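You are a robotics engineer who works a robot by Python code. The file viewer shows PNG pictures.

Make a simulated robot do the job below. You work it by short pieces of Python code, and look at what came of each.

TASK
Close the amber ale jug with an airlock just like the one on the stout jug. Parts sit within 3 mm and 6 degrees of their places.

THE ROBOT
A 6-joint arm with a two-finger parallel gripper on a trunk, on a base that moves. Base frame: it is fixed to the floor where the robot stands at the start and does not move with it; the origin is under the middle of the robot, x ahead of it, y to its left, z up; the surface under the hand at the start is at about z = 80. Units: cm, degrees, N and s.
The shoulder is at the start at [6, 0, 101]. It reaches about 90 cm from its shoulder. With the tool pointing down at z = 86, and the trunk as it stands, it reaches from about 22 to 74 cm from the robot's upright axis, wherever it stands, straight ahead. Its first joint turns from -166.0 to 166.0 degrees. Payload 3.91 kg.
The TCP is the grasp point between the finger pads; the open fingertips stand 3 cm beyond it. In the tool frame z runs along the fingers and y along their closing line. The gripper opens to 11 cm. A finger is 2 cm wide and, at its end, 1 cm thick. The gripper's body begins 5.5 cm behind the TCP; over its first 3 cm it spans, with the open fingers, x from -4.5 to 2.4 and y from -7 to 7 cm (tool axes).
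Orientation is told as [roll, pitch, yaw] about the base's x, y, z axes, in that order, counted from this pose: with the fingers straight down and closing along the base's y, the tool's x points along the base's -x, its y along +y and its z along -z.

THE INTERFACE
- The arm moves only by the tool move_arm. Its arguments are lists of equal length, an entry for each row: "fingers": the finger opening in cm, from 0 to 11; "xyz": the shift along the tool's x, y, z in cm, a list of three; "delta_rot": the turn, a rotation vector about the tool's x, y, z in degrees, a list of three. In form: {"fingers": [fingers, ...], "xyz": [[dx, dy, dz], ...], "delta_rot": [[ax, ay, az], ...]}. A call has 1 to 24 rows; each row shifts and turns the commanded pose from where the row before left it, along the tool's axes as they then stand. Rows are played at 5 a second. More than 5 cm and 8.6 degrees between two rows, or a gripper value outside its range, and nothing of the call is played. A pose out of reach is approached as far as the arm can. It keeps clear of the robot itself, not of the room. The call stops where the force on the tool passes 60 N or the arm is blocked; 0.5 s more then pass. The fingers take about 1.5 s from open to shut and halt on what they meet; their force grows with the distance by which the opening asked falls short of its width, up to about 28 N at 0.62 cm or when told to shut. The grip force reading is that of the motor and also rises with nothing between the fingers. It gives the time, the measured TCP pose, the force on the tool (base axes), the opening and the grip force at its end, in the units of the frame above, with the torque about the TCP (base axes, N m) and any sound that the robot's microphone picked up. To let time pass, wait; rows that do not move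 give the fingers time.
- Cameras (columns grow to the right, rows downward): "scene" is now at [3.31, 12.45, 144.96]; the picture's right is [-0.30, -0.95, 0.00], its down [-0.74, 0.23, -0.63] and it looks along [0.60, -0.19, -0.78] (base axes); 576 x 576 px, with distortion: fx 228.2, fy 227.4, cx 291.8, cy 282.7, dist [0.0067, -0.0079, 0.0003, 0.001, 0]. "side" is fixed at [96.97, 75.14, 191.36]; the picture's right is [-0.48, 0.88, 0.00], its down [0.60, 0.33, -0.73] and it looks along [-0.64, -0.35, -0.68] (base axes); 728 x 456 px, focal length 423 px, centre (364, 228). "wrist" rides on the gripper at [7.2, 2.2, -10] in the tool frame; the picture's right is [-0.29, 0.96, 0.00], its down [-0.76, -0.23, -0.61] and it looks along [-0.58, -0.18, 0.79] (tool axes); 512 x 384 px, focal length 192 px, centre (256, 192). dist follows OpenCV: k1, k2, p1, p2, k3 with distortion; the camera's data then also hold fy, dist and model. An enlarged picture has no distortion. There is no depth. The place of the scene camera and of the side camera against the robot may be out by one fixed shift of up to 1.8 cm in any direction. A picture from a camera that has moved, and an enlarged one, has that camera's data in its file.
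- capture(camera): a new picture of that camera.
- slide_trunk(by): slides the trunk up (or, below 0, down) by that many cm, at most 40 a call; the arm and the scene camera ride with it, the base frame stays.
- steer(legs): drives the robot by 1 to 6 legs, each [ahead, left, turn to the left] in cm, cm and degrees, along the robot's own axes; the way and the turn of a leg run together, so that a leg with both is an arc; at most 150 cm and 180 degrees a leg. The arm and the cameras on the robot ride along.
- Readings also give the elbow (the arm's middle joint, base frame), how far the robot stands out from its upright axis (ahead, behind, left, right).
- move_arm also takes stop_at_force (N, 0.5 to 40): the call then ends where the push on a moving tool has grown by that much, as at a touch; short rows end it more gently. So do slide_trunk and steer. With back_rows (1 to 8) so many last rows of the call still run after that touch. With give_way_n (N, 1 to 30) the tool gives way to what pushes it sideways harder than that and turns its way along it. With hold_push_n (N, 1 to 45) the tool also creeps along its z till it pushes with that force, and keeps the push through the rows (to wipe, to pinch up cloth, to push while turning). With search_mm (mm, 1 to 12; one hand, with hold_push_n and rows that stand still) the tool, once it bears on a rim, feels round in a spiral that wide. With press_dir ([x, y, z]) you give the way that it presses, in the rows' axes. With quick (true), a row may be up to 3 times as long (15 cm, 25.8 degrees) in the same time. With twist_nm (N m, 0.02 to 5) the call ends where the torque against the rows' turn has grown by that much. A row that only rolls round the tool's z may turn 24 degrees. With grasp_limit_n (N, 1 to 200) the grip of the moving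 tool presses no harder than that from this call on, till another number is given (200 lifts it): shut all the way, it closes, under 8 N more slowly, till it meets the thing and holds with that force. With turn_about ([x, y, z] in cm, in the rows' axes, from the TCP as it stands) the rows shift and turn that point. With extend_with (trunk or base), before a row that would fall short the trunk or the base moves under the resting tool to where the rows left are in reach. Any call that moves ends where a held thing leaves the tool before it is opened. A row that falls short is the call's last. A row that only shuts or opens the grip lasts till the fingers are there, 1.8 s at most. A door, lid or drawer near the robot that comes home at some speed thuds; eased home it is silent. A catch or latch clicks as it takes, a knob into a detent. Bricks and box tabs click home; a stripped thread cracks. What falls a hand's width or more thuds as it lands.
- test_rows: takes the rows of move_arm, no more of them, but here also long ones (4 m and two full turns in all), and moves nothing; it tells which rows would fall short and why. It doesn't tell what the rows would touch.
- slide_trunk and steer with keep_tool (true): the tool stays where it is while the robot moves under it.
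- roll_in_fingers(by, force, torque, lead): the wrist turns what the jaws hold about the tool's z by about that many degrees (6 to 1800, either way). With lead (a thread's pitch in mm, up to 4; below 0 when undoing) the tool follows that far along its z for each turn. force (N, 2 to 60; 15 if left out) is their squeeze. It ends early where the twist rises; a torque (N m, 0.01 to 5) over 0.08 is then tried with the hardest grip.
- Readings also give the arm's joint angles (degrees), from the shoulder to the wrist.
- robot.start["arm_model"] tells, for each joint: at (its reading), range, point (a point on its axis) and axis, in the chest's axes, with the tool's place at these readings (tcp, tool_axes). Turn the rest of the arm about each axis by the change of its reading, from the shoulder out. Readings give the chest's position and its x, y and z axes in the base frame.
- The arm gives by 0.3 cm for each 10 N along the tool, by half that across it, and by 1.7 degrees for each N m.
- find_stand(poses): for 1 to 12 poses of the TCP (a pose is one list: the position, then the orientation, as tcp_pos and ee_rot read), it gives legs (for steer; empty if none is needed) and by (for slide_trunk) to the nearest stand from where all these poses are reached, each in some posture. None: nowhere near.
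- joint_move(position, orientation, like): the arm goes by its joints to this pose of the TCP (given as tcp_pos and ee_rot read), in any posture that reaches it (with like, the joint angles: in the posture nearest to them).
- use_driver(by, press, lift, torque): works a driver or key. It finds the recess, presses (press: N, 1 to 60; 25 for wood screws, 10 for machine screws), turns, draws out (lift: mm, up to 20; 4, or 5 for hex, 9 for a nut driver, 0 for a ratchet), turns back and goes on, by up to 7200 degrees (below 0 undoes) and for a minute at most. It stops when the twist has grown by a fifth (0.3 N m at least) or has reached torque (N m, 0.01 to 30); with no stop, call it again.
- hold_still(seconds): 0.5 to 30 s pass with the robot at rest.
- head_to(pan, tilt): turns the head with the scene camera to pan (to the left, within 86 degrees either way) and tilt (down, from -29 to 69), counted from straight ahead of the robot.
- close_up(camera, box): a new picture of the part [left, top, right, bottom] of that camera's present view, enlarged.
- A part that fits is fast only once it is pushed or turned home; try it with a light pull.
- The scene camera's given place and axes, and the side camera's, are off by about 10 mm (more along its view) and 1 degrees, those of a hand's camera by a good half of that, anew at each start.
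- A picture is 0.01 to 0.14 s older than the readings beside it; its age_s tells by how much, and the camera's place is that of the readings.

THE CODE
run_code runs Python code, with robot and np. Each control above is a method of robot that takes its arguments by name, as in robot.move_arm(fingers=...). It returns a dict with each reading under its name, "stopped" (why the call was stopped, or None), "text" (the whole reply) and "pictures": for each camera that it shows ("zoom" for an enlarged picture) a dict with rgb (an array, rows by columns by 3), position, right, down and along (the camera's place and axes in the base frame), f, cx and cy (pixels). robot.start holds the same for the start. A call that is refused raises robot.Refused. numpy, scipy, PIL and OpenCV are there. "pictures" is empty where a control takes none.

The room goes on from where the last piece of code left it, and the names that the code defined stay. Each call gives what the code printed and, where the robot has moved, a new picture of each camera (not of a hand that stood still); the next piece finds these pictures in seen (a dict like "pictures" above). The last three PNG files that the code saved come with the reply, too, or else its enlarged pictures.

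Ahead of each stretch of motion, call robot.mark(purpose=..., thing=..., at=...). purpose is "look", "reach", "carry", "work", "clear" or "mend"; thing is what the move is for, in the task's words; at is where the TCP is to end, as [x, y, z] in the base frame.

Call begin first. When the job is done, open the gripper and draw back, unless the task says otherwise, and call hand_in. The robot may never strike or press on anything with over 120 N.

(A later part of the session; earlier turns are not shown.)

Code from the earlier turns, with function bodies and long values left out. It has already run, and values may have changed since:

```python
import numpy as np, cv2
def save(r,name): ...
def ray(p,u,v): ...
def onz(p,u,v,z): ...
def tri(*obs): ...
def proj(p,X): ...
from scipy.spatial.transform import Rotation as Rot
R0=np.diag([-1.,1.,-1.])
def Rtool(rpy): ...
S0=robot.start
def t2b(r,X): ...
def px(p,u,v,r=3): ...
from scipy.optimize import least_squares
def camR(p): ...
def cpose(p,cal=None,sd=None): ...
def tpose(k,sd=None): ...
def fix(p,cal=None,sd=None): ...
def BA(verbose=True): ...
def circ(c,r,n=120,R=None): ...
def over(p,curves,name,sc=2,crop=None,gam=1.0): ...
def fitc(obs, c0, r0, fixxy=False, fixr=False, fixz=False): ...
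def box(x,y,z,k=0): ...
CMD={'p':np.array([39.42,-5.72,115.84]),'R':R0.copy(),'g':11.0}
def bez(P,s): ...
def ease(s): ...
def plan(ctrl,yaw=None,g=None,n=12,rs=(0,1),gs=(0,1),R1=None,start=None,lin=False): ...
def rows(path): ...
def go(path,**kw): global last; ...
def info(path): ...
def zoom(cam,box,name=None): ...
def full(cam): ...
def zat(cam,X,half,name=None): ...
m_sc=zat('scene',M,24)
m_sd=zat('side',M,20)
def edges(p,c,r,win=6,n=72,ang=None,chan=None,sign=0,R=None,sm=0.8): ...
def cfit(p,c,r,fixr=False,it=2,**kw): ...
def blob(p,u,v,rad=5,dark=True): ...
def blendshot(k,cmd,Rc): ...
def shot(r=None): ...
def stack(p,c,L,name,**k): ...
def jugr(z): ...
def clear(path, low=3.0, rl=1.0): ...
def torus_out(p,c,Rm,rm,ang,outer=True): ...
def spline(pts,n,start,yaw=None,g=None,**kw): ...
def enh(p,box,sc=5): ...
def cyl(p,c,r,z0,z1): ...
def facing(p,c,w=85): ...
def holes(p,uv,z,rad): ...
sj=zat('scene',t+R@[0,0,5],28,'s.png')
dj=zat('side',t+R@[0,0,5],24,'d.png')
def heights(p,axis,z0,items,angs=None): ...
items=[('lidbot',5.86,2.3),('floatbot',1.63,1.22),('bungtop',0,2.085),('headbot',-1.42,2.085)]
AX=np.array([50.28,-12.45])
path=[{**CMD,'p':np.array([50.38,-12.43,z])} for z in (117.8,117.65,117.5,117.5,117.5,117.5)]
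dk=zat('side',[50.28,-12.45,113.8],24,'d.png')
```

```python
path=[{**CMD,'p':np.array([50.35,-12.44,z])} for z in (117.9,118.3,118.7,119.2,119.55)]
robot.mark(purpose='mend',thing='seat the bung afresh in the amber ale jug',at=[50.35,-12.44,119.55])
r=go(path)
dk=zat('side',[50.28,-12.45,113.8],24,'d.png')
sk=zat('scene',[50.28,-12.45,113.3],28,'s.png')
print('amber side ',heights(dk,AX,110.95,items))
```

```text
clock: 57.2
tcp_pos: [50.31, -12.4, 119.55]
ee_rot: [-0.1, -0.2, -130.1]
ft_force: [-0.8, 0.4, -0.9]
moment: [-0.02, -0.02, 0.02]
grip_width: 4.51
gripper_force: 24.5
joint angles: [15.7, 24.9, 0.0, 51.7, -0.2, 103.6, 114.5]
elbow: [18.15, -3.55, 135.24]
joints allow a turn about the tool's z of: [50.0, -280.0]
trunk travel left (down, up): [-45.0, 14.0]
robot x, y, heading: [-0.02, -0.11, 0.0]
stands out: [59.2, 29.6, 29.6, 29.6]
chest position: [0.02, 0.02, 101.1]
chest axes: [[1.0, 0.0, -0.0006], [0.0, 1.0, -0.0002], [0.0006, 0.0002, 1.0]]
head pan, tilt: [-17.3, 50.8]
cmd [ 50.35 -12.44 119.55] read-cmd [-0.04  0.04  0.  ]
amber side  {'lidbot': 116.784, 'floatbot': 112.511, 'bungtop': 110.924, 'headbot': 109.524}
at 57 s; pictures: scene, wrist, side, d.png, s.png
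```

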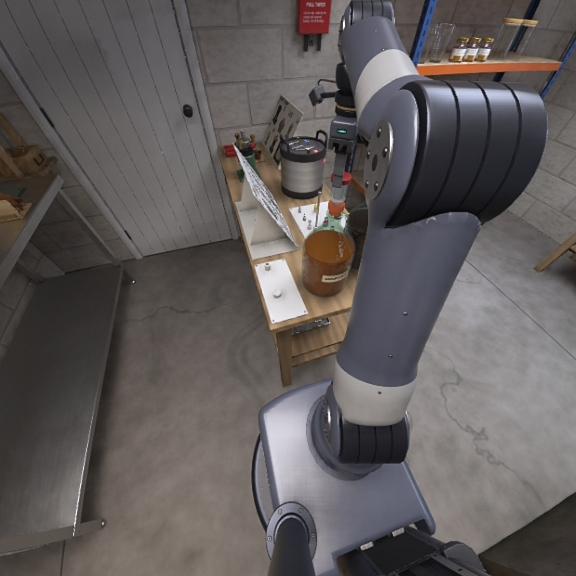

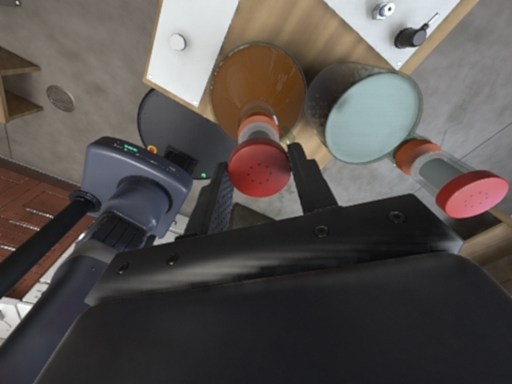

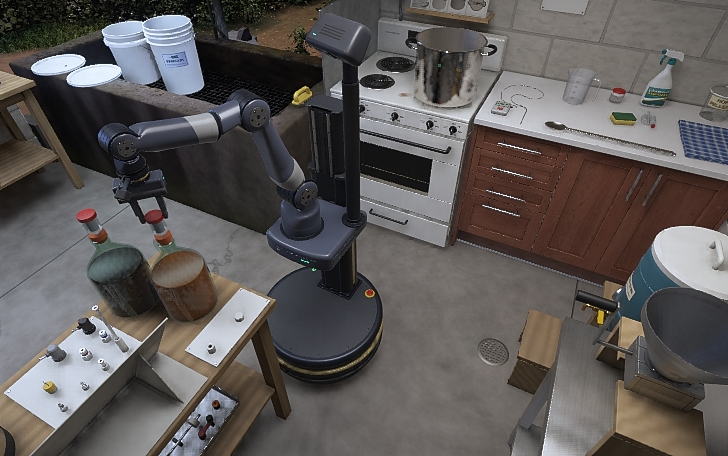

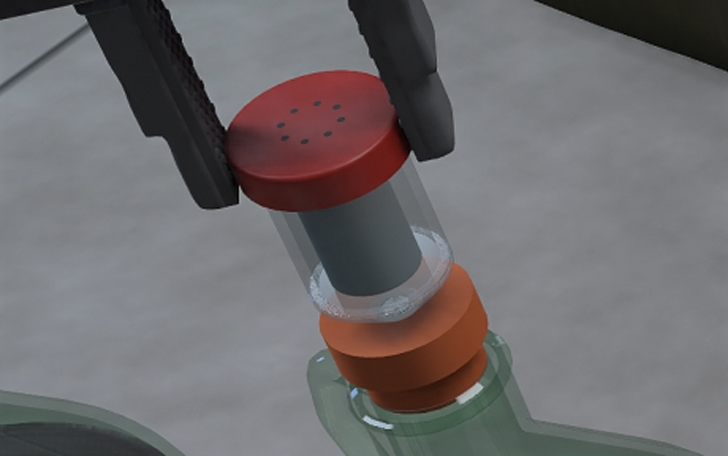

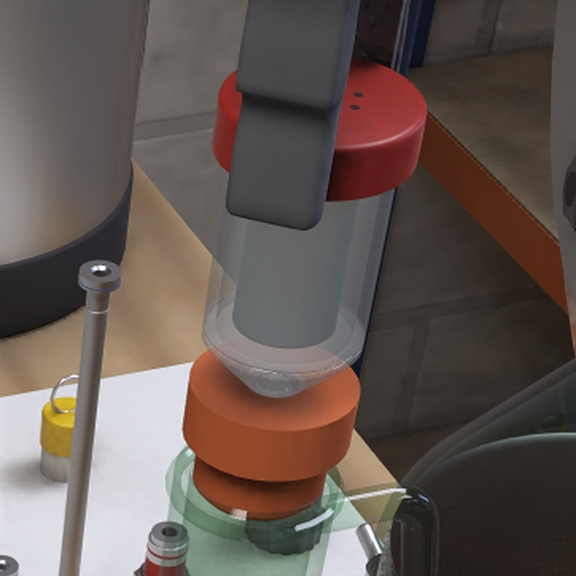

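```python
path=[{**CMD,'p':np.array([50.36,-12.43,z])} for z in (119.15,118.75,118.45,118.2,118.0,117.8,117.65)]
robot.mark(purpose='mend',thing='seat the bung afresh in the amber ale jug',at=[50.36,-12.43,118.4])
r=go(path,stop_at_force=20)
dk=zat('side',[50.28,-12.45,113.8],24,'d.png')
print('amber side ',heights(dk,AX,109.75,items))
```

```text
clock: 59.0
tcp_pos: [50.25, -12.44, 118.5]
ee_rot: [0.4, 0.0, -130.1]
ft_force: [0.0, 0.0, 15.3]
moment: [-0.02, 0.02, 0.0]
grip_width: 4.51
gripper_force: 24.8
joint angles: [15.6, 24.4, 0.0, 54.3, -0.2, 101.0, 114.6]
elbow: [17.9, -3.3, 135.59]
joints allow a turn about the tool's z of: [50.0, -280.0]
trunk travel left (down, up): [-45.0, 14.0]
robot x, y, heading: [-0.02, -0.11, 0.0]
stands out: [59.1, 29.6, 29.6, 29.6]
chest position: [-0.02, 0.04, 101.07]
chest axes: [[1.0, 0.0, 0.0001], [0.0, 1.0, -0.0003], [-0.0001, 0.0003, 1.0]]
head pan, tilt: [-17.3, 50.8]
cmd [ 50.36 -12.43 117.65] read-cmd [-0.11 -0.01  0.85]
amber side  {'lidbot': 115.647, 'floatbot': 111.389, 'bungtop': 109.803, 'headbot': 108.35}
at 59 s; pictures: scene, wrist, side, d.png
```

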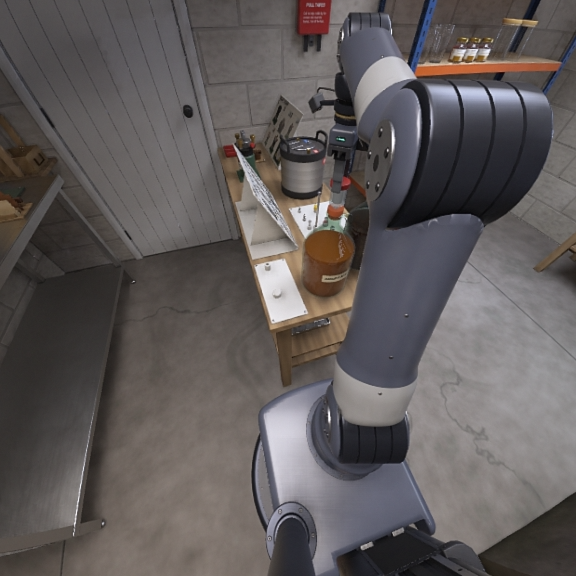

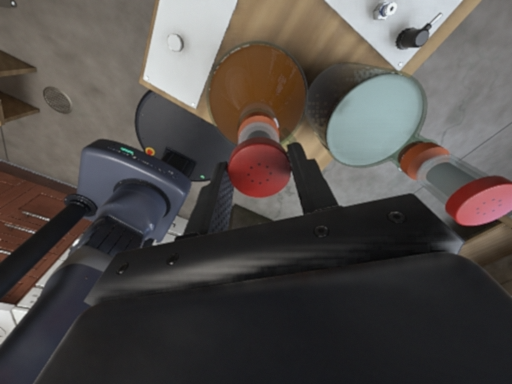

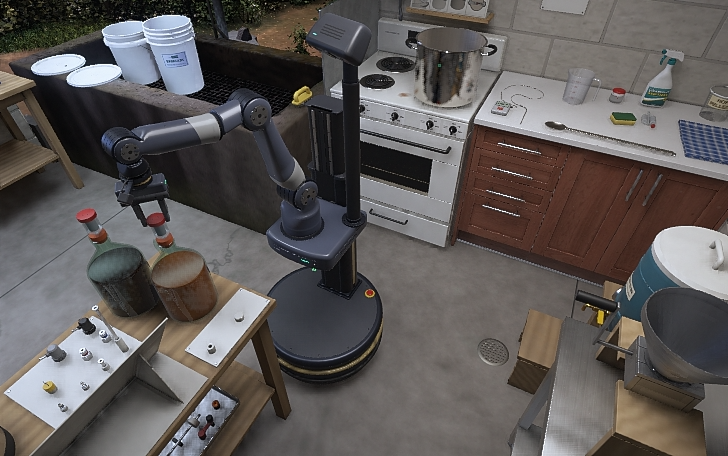

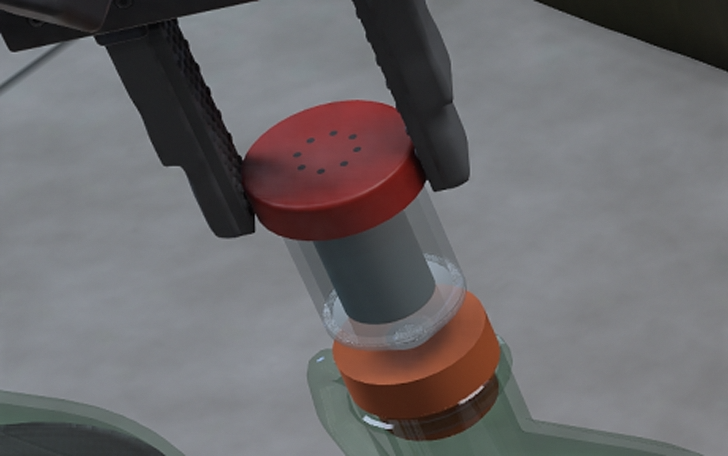

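```python
def axis3(pd,ps,z0):
    out={}
    for nm,dz,rr,aS in (('lidbot',5.86,2.3,np.r_[np.linspace(62,95,10),np.linspace(175,235,25)]),('floatbot',1.61,1.22,None),('bungtop',0,2.085,None)):
        c0=np.array([*AX,z0+dz]); ob=[]
        for p in (pd,ps):
            ang=aS if (p is ps and aS is not None) else facing(p,c0,75 if nm!='bungtop' else 95)
            c,r_,e,E=cfit(p,c0,rr,win=6,ang=ang,fixr=True); ob.append((fix(p),*proj(fix(p),c)))
        A=np.zeros((3,3));b=np.zeros(3)
        for q,u,v in ob:
            o,d=ray(q,u,v);Mx=np.eye(3)-np.outer(d,d);A+=Mx;b+=Mx@o
        out[nm]=np.linalg.solve(A,b).round(3)
    return out
sk=zat('scene',[50.28,-12.45,113.3],28,'s.png')
print('now   ',axis3(dk,sk,109.77))
print('before',axis3(dj,sj,109.77))
```

```text
now    {'lidbot': array([ 50.227, -12.518, 115.581]), 'floatbot': array([ 50.283, -12.521, 111.339]), 'bungtop': array([ 50.236, -12.536, 109.72 ])}
before {'lidbot': array([ 50.245, -12.45 , 115.591]), 'floatbot': array([ 50.309, -12.446, 111.37 ]), 'bungtop': array([ 50.265, -12.453, 109.756])}
at 59 s; pictures: s.png
```

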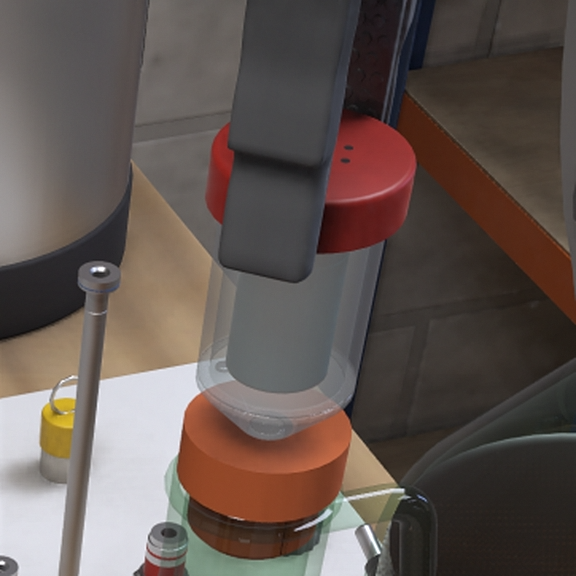

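```python
path=[{**CMD,'p':np.array(p)} for p in ([50.39,-12.35,117.6],[50.40,-12.31,117.5],[50.40,-12.31,117.38],[50.40,-12.31,117.3],[50.40,-12.31,117.3],[50.40,-12.31,117.3])]
robot.mark(purpose='mend',thing='press the bung home in the amber ale jug',at=[50.36,-12.35,118.35])
r=go(path,stop_at_force=15)
dk=zat('side',[50.28,-12.45,113.8],24,'d.png');sk=zat('scene',[50.28,-12.45,113.3],28,'s.png')
print('now   ',axis3(dk,sk,109.77))
```

```text
clock: 60.4
tcp_pos: [50.4, -12.35, 118.2]
ee_rot: [0.5, -0.1, -130.3]
ft_force: [-0.2, -1.8, 18.0]
mean force: [-0.11, -2.17, 20.42]
moment: [-0.05, 0.01, -0.03]
grip_width: 4.53
gripper_force: 25.2
joint angles: [15.5, 24.4, 0.0, 54.9, -0.3, 100.4, 114.8]
elbow: [17.76, -3.2, 135.44]
joints allow a turn about the tool's z of: [50.0, -280.0]
trunk travel left (down, up): [-45.0, 14.0]
robot x, y, heading: [-0.02, -0.11, 0.0]
stands out: [59.1, 29.6, 29.6, 29.6]
chest position: [-0.03, 0.02, 101.04]
chest axes: [[1.0, 0.0, 0.0002], [0.0, 1.0, -0.0002], [-0.0002, 0.0002, 1.0]]
head pan, tilt: [-17.3, 50.8]
cmd [ 50.4  -12.31 117.3 ] read-cmd [ 0.   -0.04  0.9 ]
now    {'lidbot': array([ 50.226, -12.506, 115.59 ]), 'floatbot': array([ 50.284, -12.513, 111.342]), 'bungtop': array([ 50.238, -12.53 , 109.724])}
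at 60 s; pictures: scene, wrist, side, d.png, s.png
```

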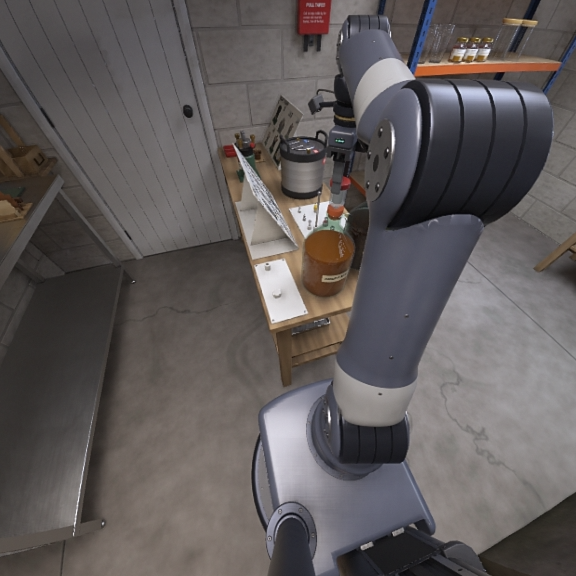

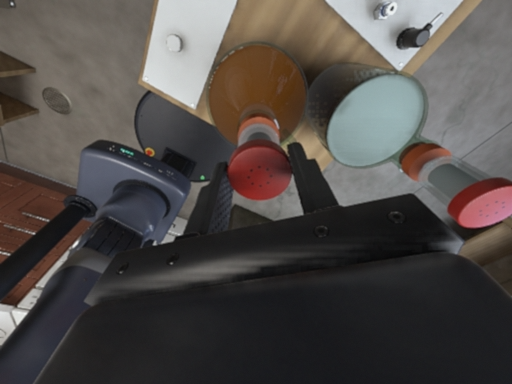

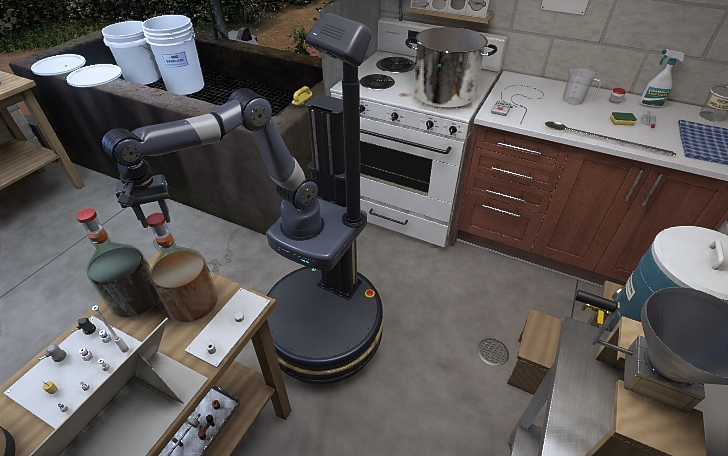

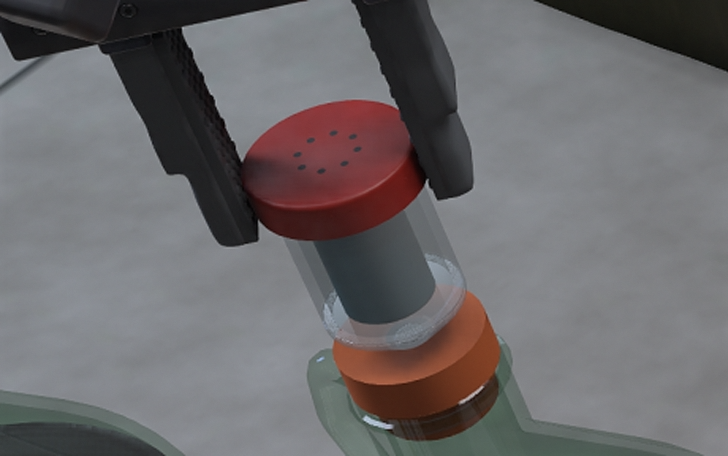

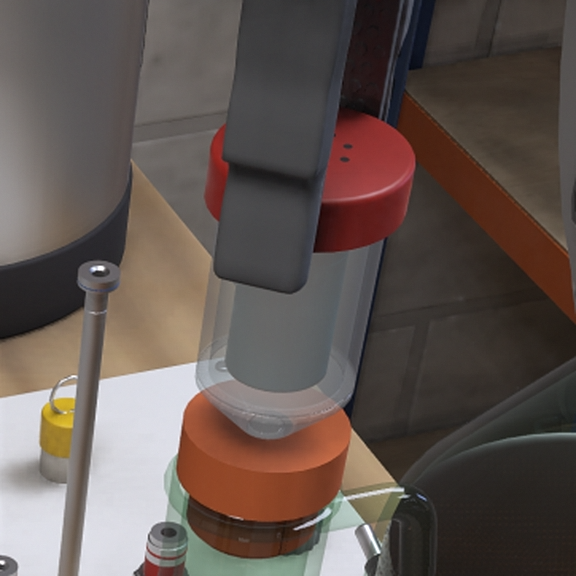

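```python
path=[{**CMD,'p':np.array([50.38,-12.36,z])} for z in (117.8,118.4,119.2,120.1,120.9,121.4)]
robot.mark(purpose='mend',thing='seat the bung afresh in the amber ale jug',at=[50.38,-12.36,121.4])
r=go(path)
dk=zat('side',[50.28,-12.45,114.8],28,'d.png');sk=zat('scene',[50.28,-12.45,114.3],32,'s.png')
print('now   ',axis3(dk,sk,113.08))
```

```text
clock: 62.1
tcp_pos: [50.35, -12.3, 121.42]
ee_rot: [-0.1, -0.2, -130.2]
ft_force: [-0.5, -1.0, 0.2]
moment: [0.01, 0.01, -0.01]
grip_width: 4.52
gripper_force: 25.0
joint angles: [15.5, 25.5, 0.0, 47.6, -0.2, 107.0, 114.6]
elbow: [18.47, -3.51, 134.94]
joints allow a turn about the tool's z of: [50.0, -280.0]
trunk travel left (down, up): [-45.0, 14.0]
robot x, y, heading: [-0.02, -0.11, 0.0]
stands out: [59.3, 29.6, 29.6, 29.6]
chest position: [0.14, -0.01, 101.04]
chest axes: [[1.0, 0.0, -0.0007], [0.0, 1.0, -0.0002], [0.0007, 0.0002, 1.0]]
head pan, tilt: [-17.3, 50.8]
cmd [ 50.38 -12.36 121.4 ] read-cmd [-0.03  0.06  0.02]
now    {'lidbot': array([ 50.303, -12.478, 118.911]), 'floatbot': array([ 50.324, -12.457, 114.664]), 'bungtop': array([ 50.264, -12.465, 113.051])}
at 62 s; pictures: scene, wrist, side, d.png, s.png
```

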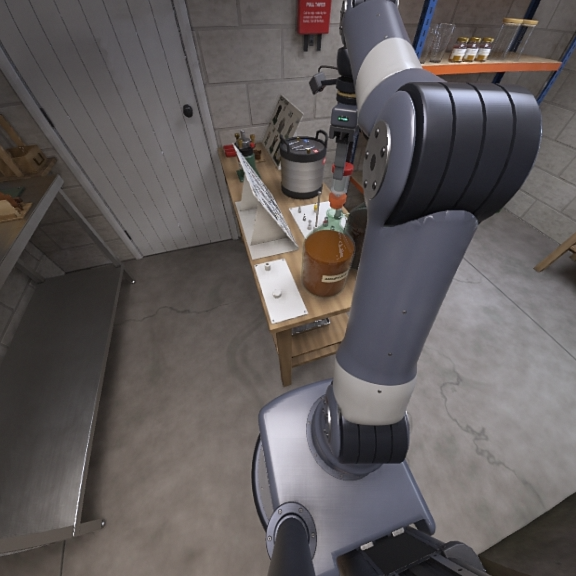

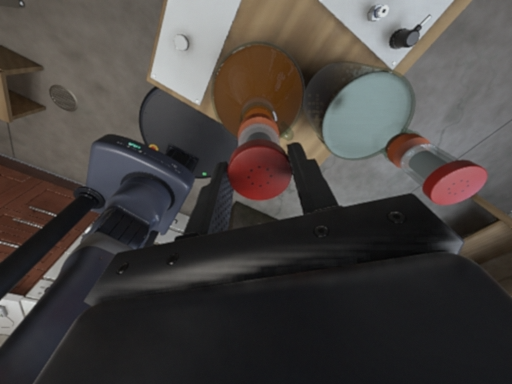

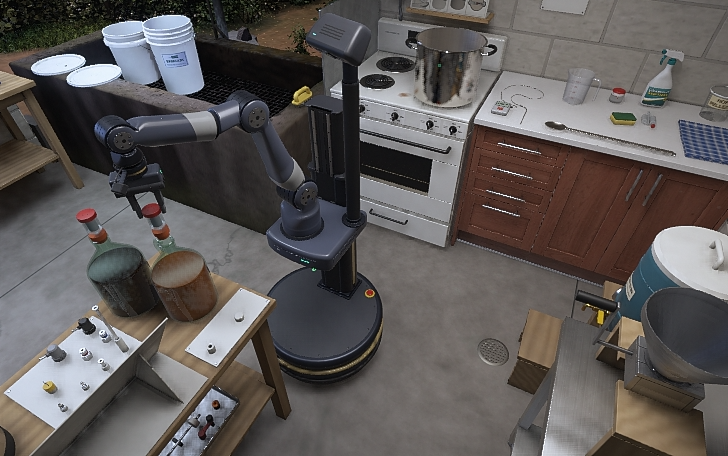

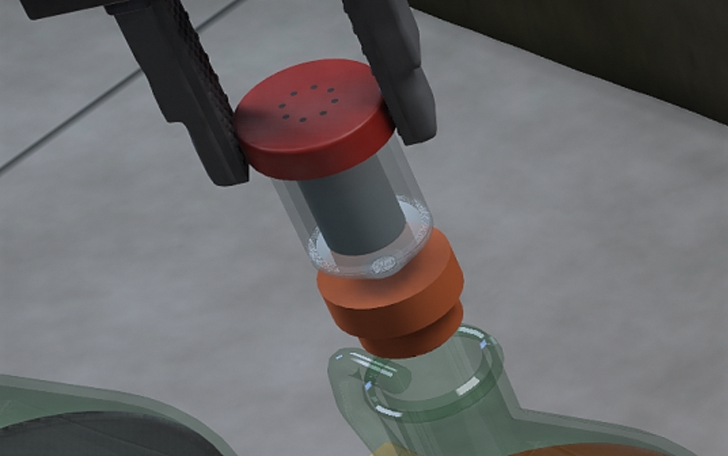

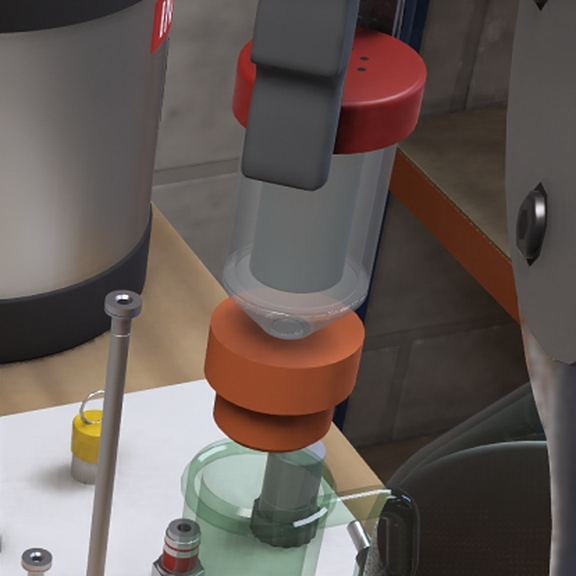

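```python
path=[{**CMD,'p':np.array([50.38,-12.345,z])} for z in (120.8,120.2,119.7,119.2,118.8,118.4,118.1,117.85,117.6,117.4)]
robot.mark(purpose='mend',thing='seat the bung afresh in the amber ale jug',at=[50.38,-12.345,118.1])
r=go(path,stop_at_force=20)
dk=zat('side',[50.28,-12.45,113.8],24,'d.png');sk=zat('scene',[50.28,-12.45,113.3],28,'s.png')
print('now   ',axis3(dk,sk,109.77))
```

```text
clock: 64.7
tcp_pos: [50.33, -12.37, 118.19]
ee_rot: [0.4, -0.1, -130.2]
ft_force: [-0.9, -1.2, 15.9]
moment: [-0.06, -0.01, 0.01]
grip_width: 4.52
gripper_force: 25.4
joint angles: [15.5, 24.4, 0.0, 54.9, -0.3, 100.4, 114.7]
elbow: [17.89, -3.31, 135.65]
joints allow a turn about the tool's z of: [50.0, -280.0]
trunk travel left (down, up): [-45.0, 14.0]
robot x, y, heading: [-0.02, -0.11, 0.0]
stands out: [59.1, 29.6, 29.6, 29.6]
chest position: [-0.09, 0.04, 100.95]
chest axes: [[1.0, 0.0, 0.0002], [0.0, 1.0, -0.0003], [-0.0002, 0.0003, 1.0]]
head pan, tilt: [-17.3, 50.8]
cmd [ 50.38 -12.34 117.4 ] read-cmd [-0.05 -0.02  0.79]
now    {'lidbot': array([ 50.228, -12.492, 115.584]), 'floatbot': array([ 50.286, -12.497, 111.34 ]), 'bungtop': array([ 50.239, -12.513, 109.722])}
at 65 s; pictures: scene, wrist, side, d.png, s.png
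```

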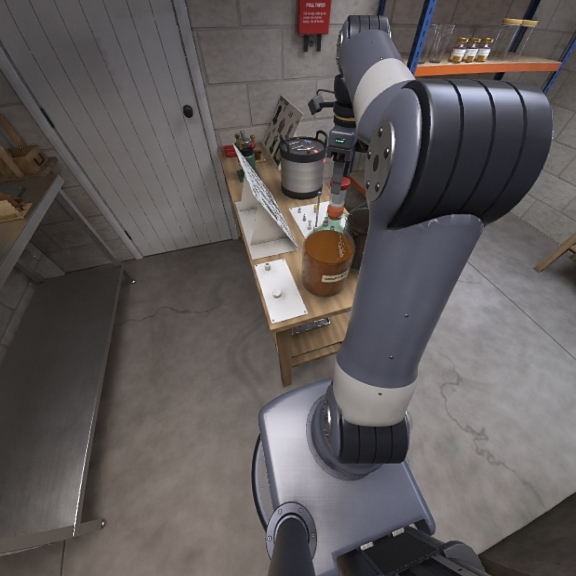

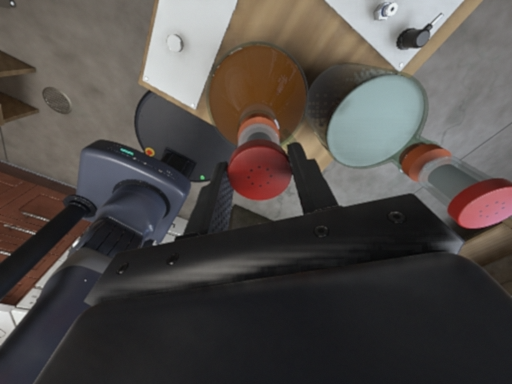

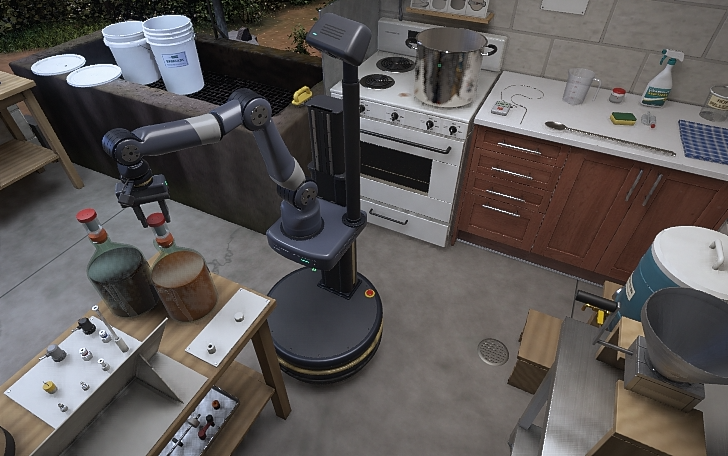

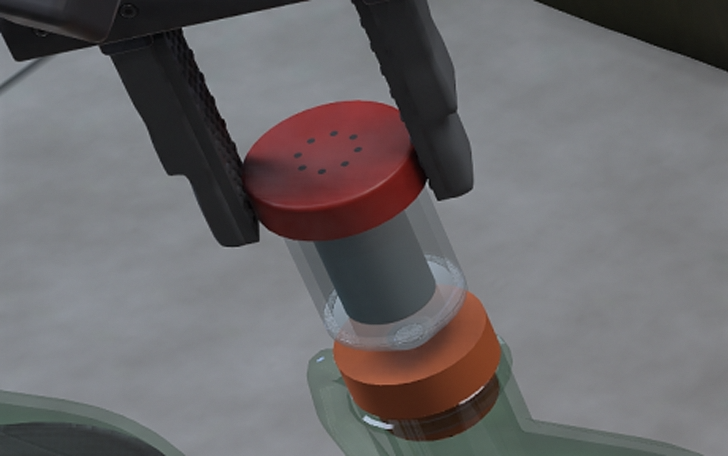

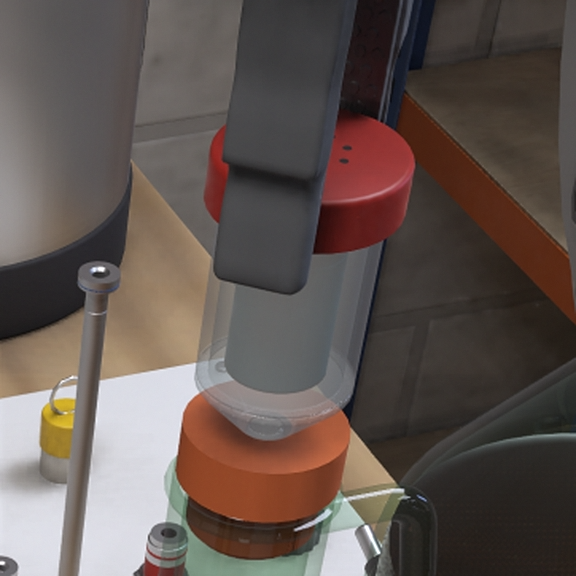

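```python
path=[{**CMD,'p':np.array([50.38,-12.345,z])} for z in (117.75,118.05,118.19,118.19,118.19,118.19,118.19)]
robot.mark(purpose='mend',thing='feel whether the bung is fast in the amber ale jug',at=[50.38,-12.345,118.19])
r=go(path)
dk=zat('side',[50.28,-12.45,113.8],24,'d.png');sk=zat('scene',[50.28,-12.45,113.3],28,'s.png')
print('now   ',axis3(dk,sk,109.8))
print('handle',tri((fix(m_sd),245,212),(fix(m_sc),472,315)))
```

```text
clock: 66.1
tcp_pos: [50.31, -12.3, 118.34]
ee_rot: [0.0, -0.2, -130.1]
ft_force: [0.3, -0.1, 0.0]
mean force: [0.27, 0.29, -0.38]
moment: [-0.01, 0.02, 0.02]
grip_width: 4.52
gripper_force: 25.7
joint angles: [15.5, 24.6, 0.0, 54.4, -0.2, 101.2, 114.7]
elbow: [18.01, -3.3, 135.34]
joints allow a turn about the tool's z of: [50.0, -280.0]
trunk travel left (down, up): [-45.0, 14.0]
robot x, y, heading: [-0.02, -0.11, 0.0]
stands out: [59.2, 29.6, 29.6, 29.6]
chest position: [0.09, 0.01, 100.96]
chest axes: [[1.0, 0.0, -0.0007], [0.0, 1.0, -0.0002], [0.0007, 0.0002, 1.0]]
head pan, tilt: [-17.3, 50.8]
cmd [ 50.38 -12.34 118.19] read-cmd [-0.07  0.04  0.15]
now    {'lidbot': array([ 50.279, -12.458, 115.652]), 'floatbot': array([ 50.3  , -12.434, 111.401]), 'bungtop': array([ 50.24 , -12.444, 109.784])}
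handle (array([ 50.44, -17.11, 106.31]), [0.0, 0.0])
at 66 s; pictures: scene, wrist, side, d.png, s.png
```

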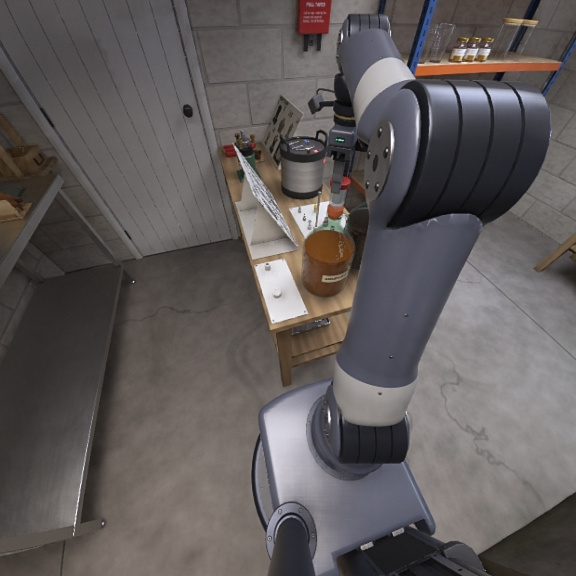

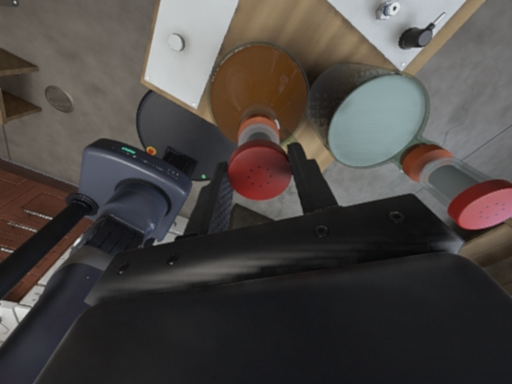

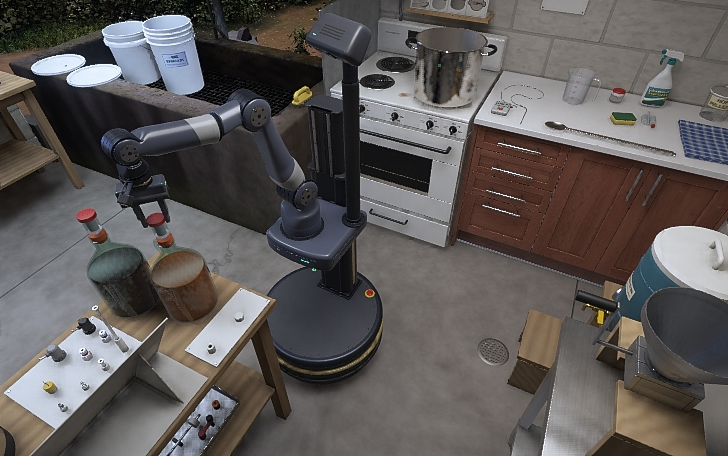

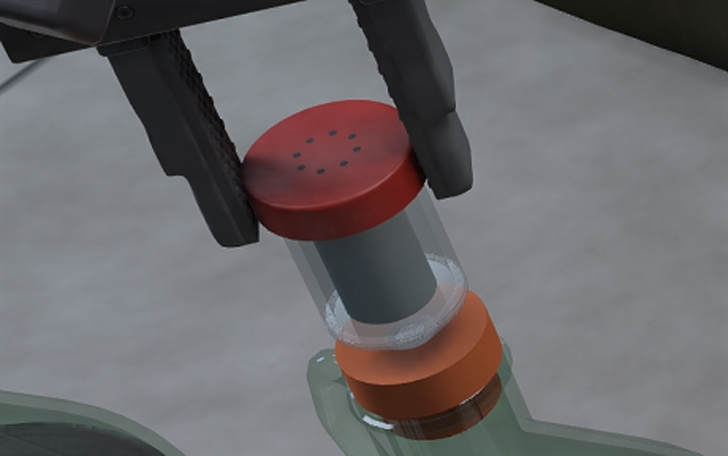

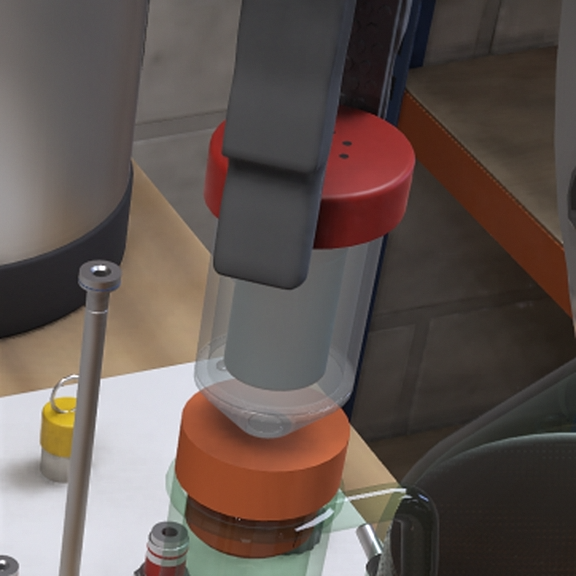

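```python
Rv=Rtool([0,0,-130]); Rs=Rv@Rot.from_euler('y',50,degrees=True).as_matrix()
corner=np.array([-1,0,3.08])
Pg=np.array([50.33,-12.42,108.62])-Rs@corner; print(Pg)
hx=Rv[:,0]
def gap(w):
    H=[[a,0,c] for a in np.linspace(-2.4,2.4,9) for c in(-5.5,)]+[[2.4,0,c] for c in np.linspace(-10,-5.5,8)]+[[-4.5,0,-6],[7,0,-10],[4.2,0,-11]]
    X=w['p']+np.array(H)@w['R'].T; h=(X-[*AX,0])@hx
    return np.hypot(np.maximum(np.abs(h)-2.3,0),np.maximum(X[:,2]-116.9,0)).min()
p0=[{**CMD,'p':np.array([50.38,-12.345,118.08]),'g':4.8},{**CMD,'p':np.array([50.38,-12.345,118.08]),'g':6.2}]
pg=plan([p0[-1]['p']-hx*2.2+[0,0,-2],Pg],R1=Rs,n=10,start=p0[-1],rs=(0,0.85))
for w in pg: print(w['p'].round(2),'housing gap',gap(w).round(2),'corner z',(w['p']+w['R']@corner)[2].round(2))
info(p0+pg); print(clear(pg)); print(robot.test_rows(**rows(p0+pg))['text'])
# joints by the arm model
am=S0['arm_model']
def fk(q):
    Rr=np.eye(3);tt=np.zeros(3);P=[]
    for i in range(7):
        a=np.array(am['axis'][i]);p=np.array(am['point'][i]);P.append(Rr@p+tt)
        if not a.any(): continue
        Ri=Rot.from_rotvec(a/np.linalg.norm(a)*np.radians(q[i]-am['at'][i])).as_matrix()
        tt=tt+Rr@(p-Ri@p);Rr=Rr@Ri
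    return Rr@np.array(am['tcp'])+tt+[0,0,101],Rr@R0,np.array(P)+[0,0,101]
q=np.array(last['joint angles'])
for w in pg:
    s=least_squares(lambda x:np.r_[fk(x)[0]-w['p'],50*Rot.from_matrix(fk(x)[1]@w['R'].T).as_rotvec(),x[2]],q);q=s.x
    print(q.round(0),'wrist',fk(q)[2][5].round(1),'elbow',fk(q)[2][3].round(1))
```

```text
[ 49.22657197 -13.73501432 111.36583028]
[ 50.22 -12.53 117.84] housing gap 6.27 corner z 114.69
[ 49.99 -12.81 117.4 ] housing gap 5.68 corner z 114.2
[ 49.72 -13.13 116.75] housing gap 4.96 corner z 113.51
[ 49.49 -13.41 115.91] housing gap 4.18 corner z 112.69
[ 49.32 -13.62 114.95] housing gap 3.43 corner z 111.79
[ 49.22 -13.73 113.97] housing gap 2.77 corner z 110.91
[ 49.19 -13.78 113.05] housing gap 2.3 corner z 110.12
[ 49.19 -13.77 112.28] housing gap 2.07 corner z 109.47
[ 49.21 -13.75 111.7 ] housing gap 2.06 corner z 108.96
[ 49.23 -13.74 111.37] housing gap 2.03 corner z 108.62
n 12 max step 0.99 max rot 7.03
[20.9 20.1 20.2 20.2 20.1 20.  20.  20.  -2.1 -2.1]
every row is in reach
[ 18.  23.   0.  57.   4.  98. 113.] wrist [ 49.2 -13.7 138.3] elbow [ 17.2  -3.6 135.6]
[ 20.  22.  -0.  60.   9.  95. 111.] wrist [ 47.7 -15.5 137.6] elbow [ 16.1  -3.8 135.9]
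[ 24.  21.  -0.  64.  16.  91. 107.] wrist [ 46.  -17.5 136.4] elbow [ 15.1  -4.  136.2]
[ 27.  20.  -0.  68.  23.  87. 103.] wrist [ 44.3 -19.6 134.8] elbow [ 14.3  -4.3 136.3]
[30. 19.  0. 72. 30. 84. 98.] wrist [ 42.7 -21.5 132.7] elbow [ 13.7  -4.6 136.4]
[33. 19.  0. 76. 37. 82. 92.] wrist [ 41.3 -23.2 130.4] elbow [ 13.5  -5.  136.4]
[35. 20.  0. 80. 44. 80. 87.] wrist [ 40.2 -24.5 128.1] elbow [ 13.6  -5.5 136.3]
[37. 20.  0. 82. 49. 80. 83.] wrist [ 39.4 -25.4 126. ] elbow [ 13.8  -6.  136.2]
[38. 21. -0. 83. 51. 79. 80.] wrist [ 39.1 -25.8 124.9] elbow [ 14.   -6.3 136.1]
[38. 21.  0. 84. 51. 79. 80.] wrist [ 39.1 -25.8 124.6] elbow [ 14.1  -6.3 136.1]
at 66 s; pictures: scene, wrist, side
```

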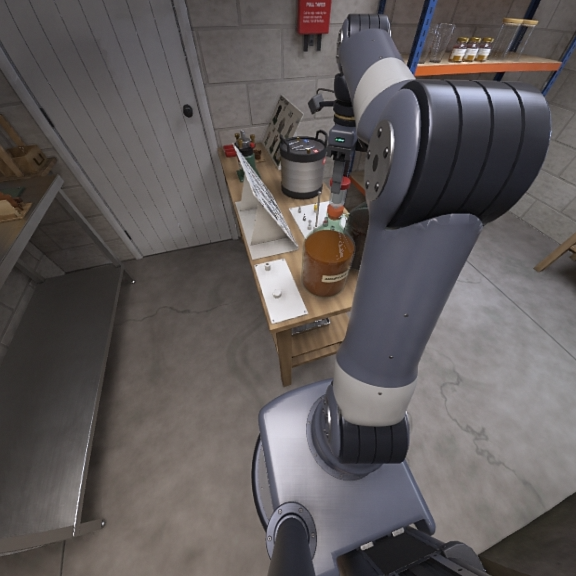

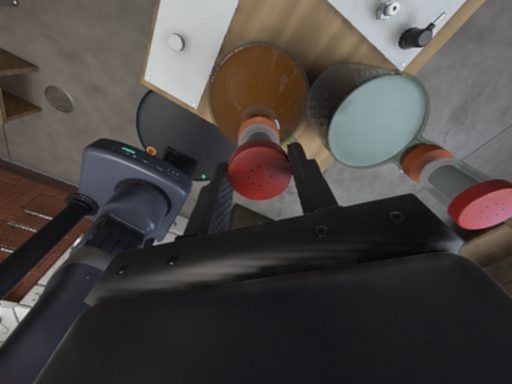

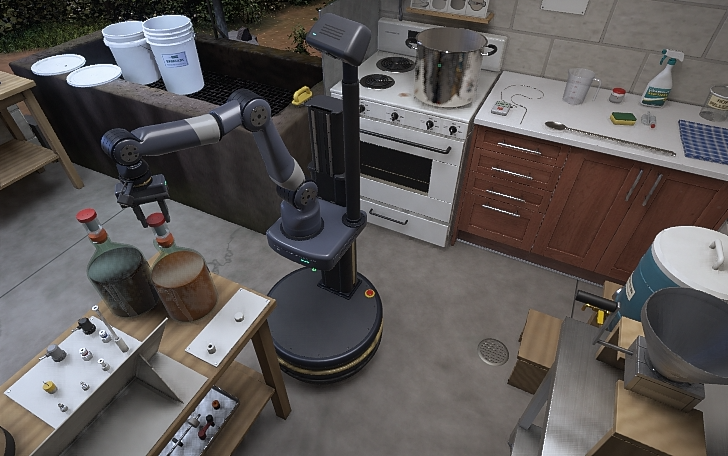

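```python
pg=plan([p0[-1]['p']-hx*2.2+[0,0,-2],Pg],R1=Rs,n=12,start=p0[-1],rs=(0,0.85))
robot.mark(purpose='mend',thing='grip the bung by its head',at=Pg.round(2).tolist())
r=go(p0+pg); k=shot(); t,R=tpose(k)
dk=zat('side',[50.28,-12.45,112],26);sk=zat('scene',[50.28,-12.45,112],32)
wk=zat('wrist',[50.28,-12.45,110],60)
def pad(s,g):
    u=np.linspace(0,1,40)[:,None]; C=np.array([[-1,s*g/2,0],[-1,s*g/2,3],[1,s*g/2,3],[1,s*g/2,0]])
    return t+np.concatenate([a+(b-a)*u for a,b in zip(C[:-1],C[1:])])@R.T
for p,nm in ((wk,'o1.png'),(sk,'o2.png'),(dk,'o3.png')):
    over(p,[pad(1,6.2),pad(-1,6.2),circ([50.265,-12.45,109.75],2.085,240),circ([50.265,-12.45,108.33],2.085,240)],nm,gam=0.8)
```

```text
clock: 69.6
tcp_pos: [49.16, -13.72, 111.52]
ee_rot: [-0.2, 49.8, -130.3]
ft_force: [1.1, -0.2, -0.2]
moment: [0.02, -0.02, -0.02]
grip_width: 6.22
gripper_force: 0.0
joint angles: [38.0, 20.7, 0.0, 83.9, 51.1, 79.1, 80.2]
elbow: [14.05, -6.36, 136.15]
joints allow a turn about the tool's z of: [90.0, -250.0]
trunk travel left (down, up): [-45.0, 14.0]
robot x, y, heading: [-0.02, -0.11, 0.0]
stands out: [54.1, 29.6, 29.6, 32.2]
chest position: [0.06, -0.01, 100.96]
chest axes: [[1.0, 0.0, -0.0004], [0.0, 1.0, 0.0], [0.0004, 0.0, 1.0]]
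head pan, tilt: [-17.3, 50.8]
cmd [ 49.23 -13.74 111.37] read-cmd [-0.07  0.02  0.15]
shot 15 tcp read [49.16, -13.72, 111.52] from cam [ 49.1  -13.69 111.53] cmd [ 49.23 -13.74 111.37] [  -0.15   50.03 -130.23]
at 70 s; pictures: scene, wrist, side, o1.png, o2.png, o3.png
```

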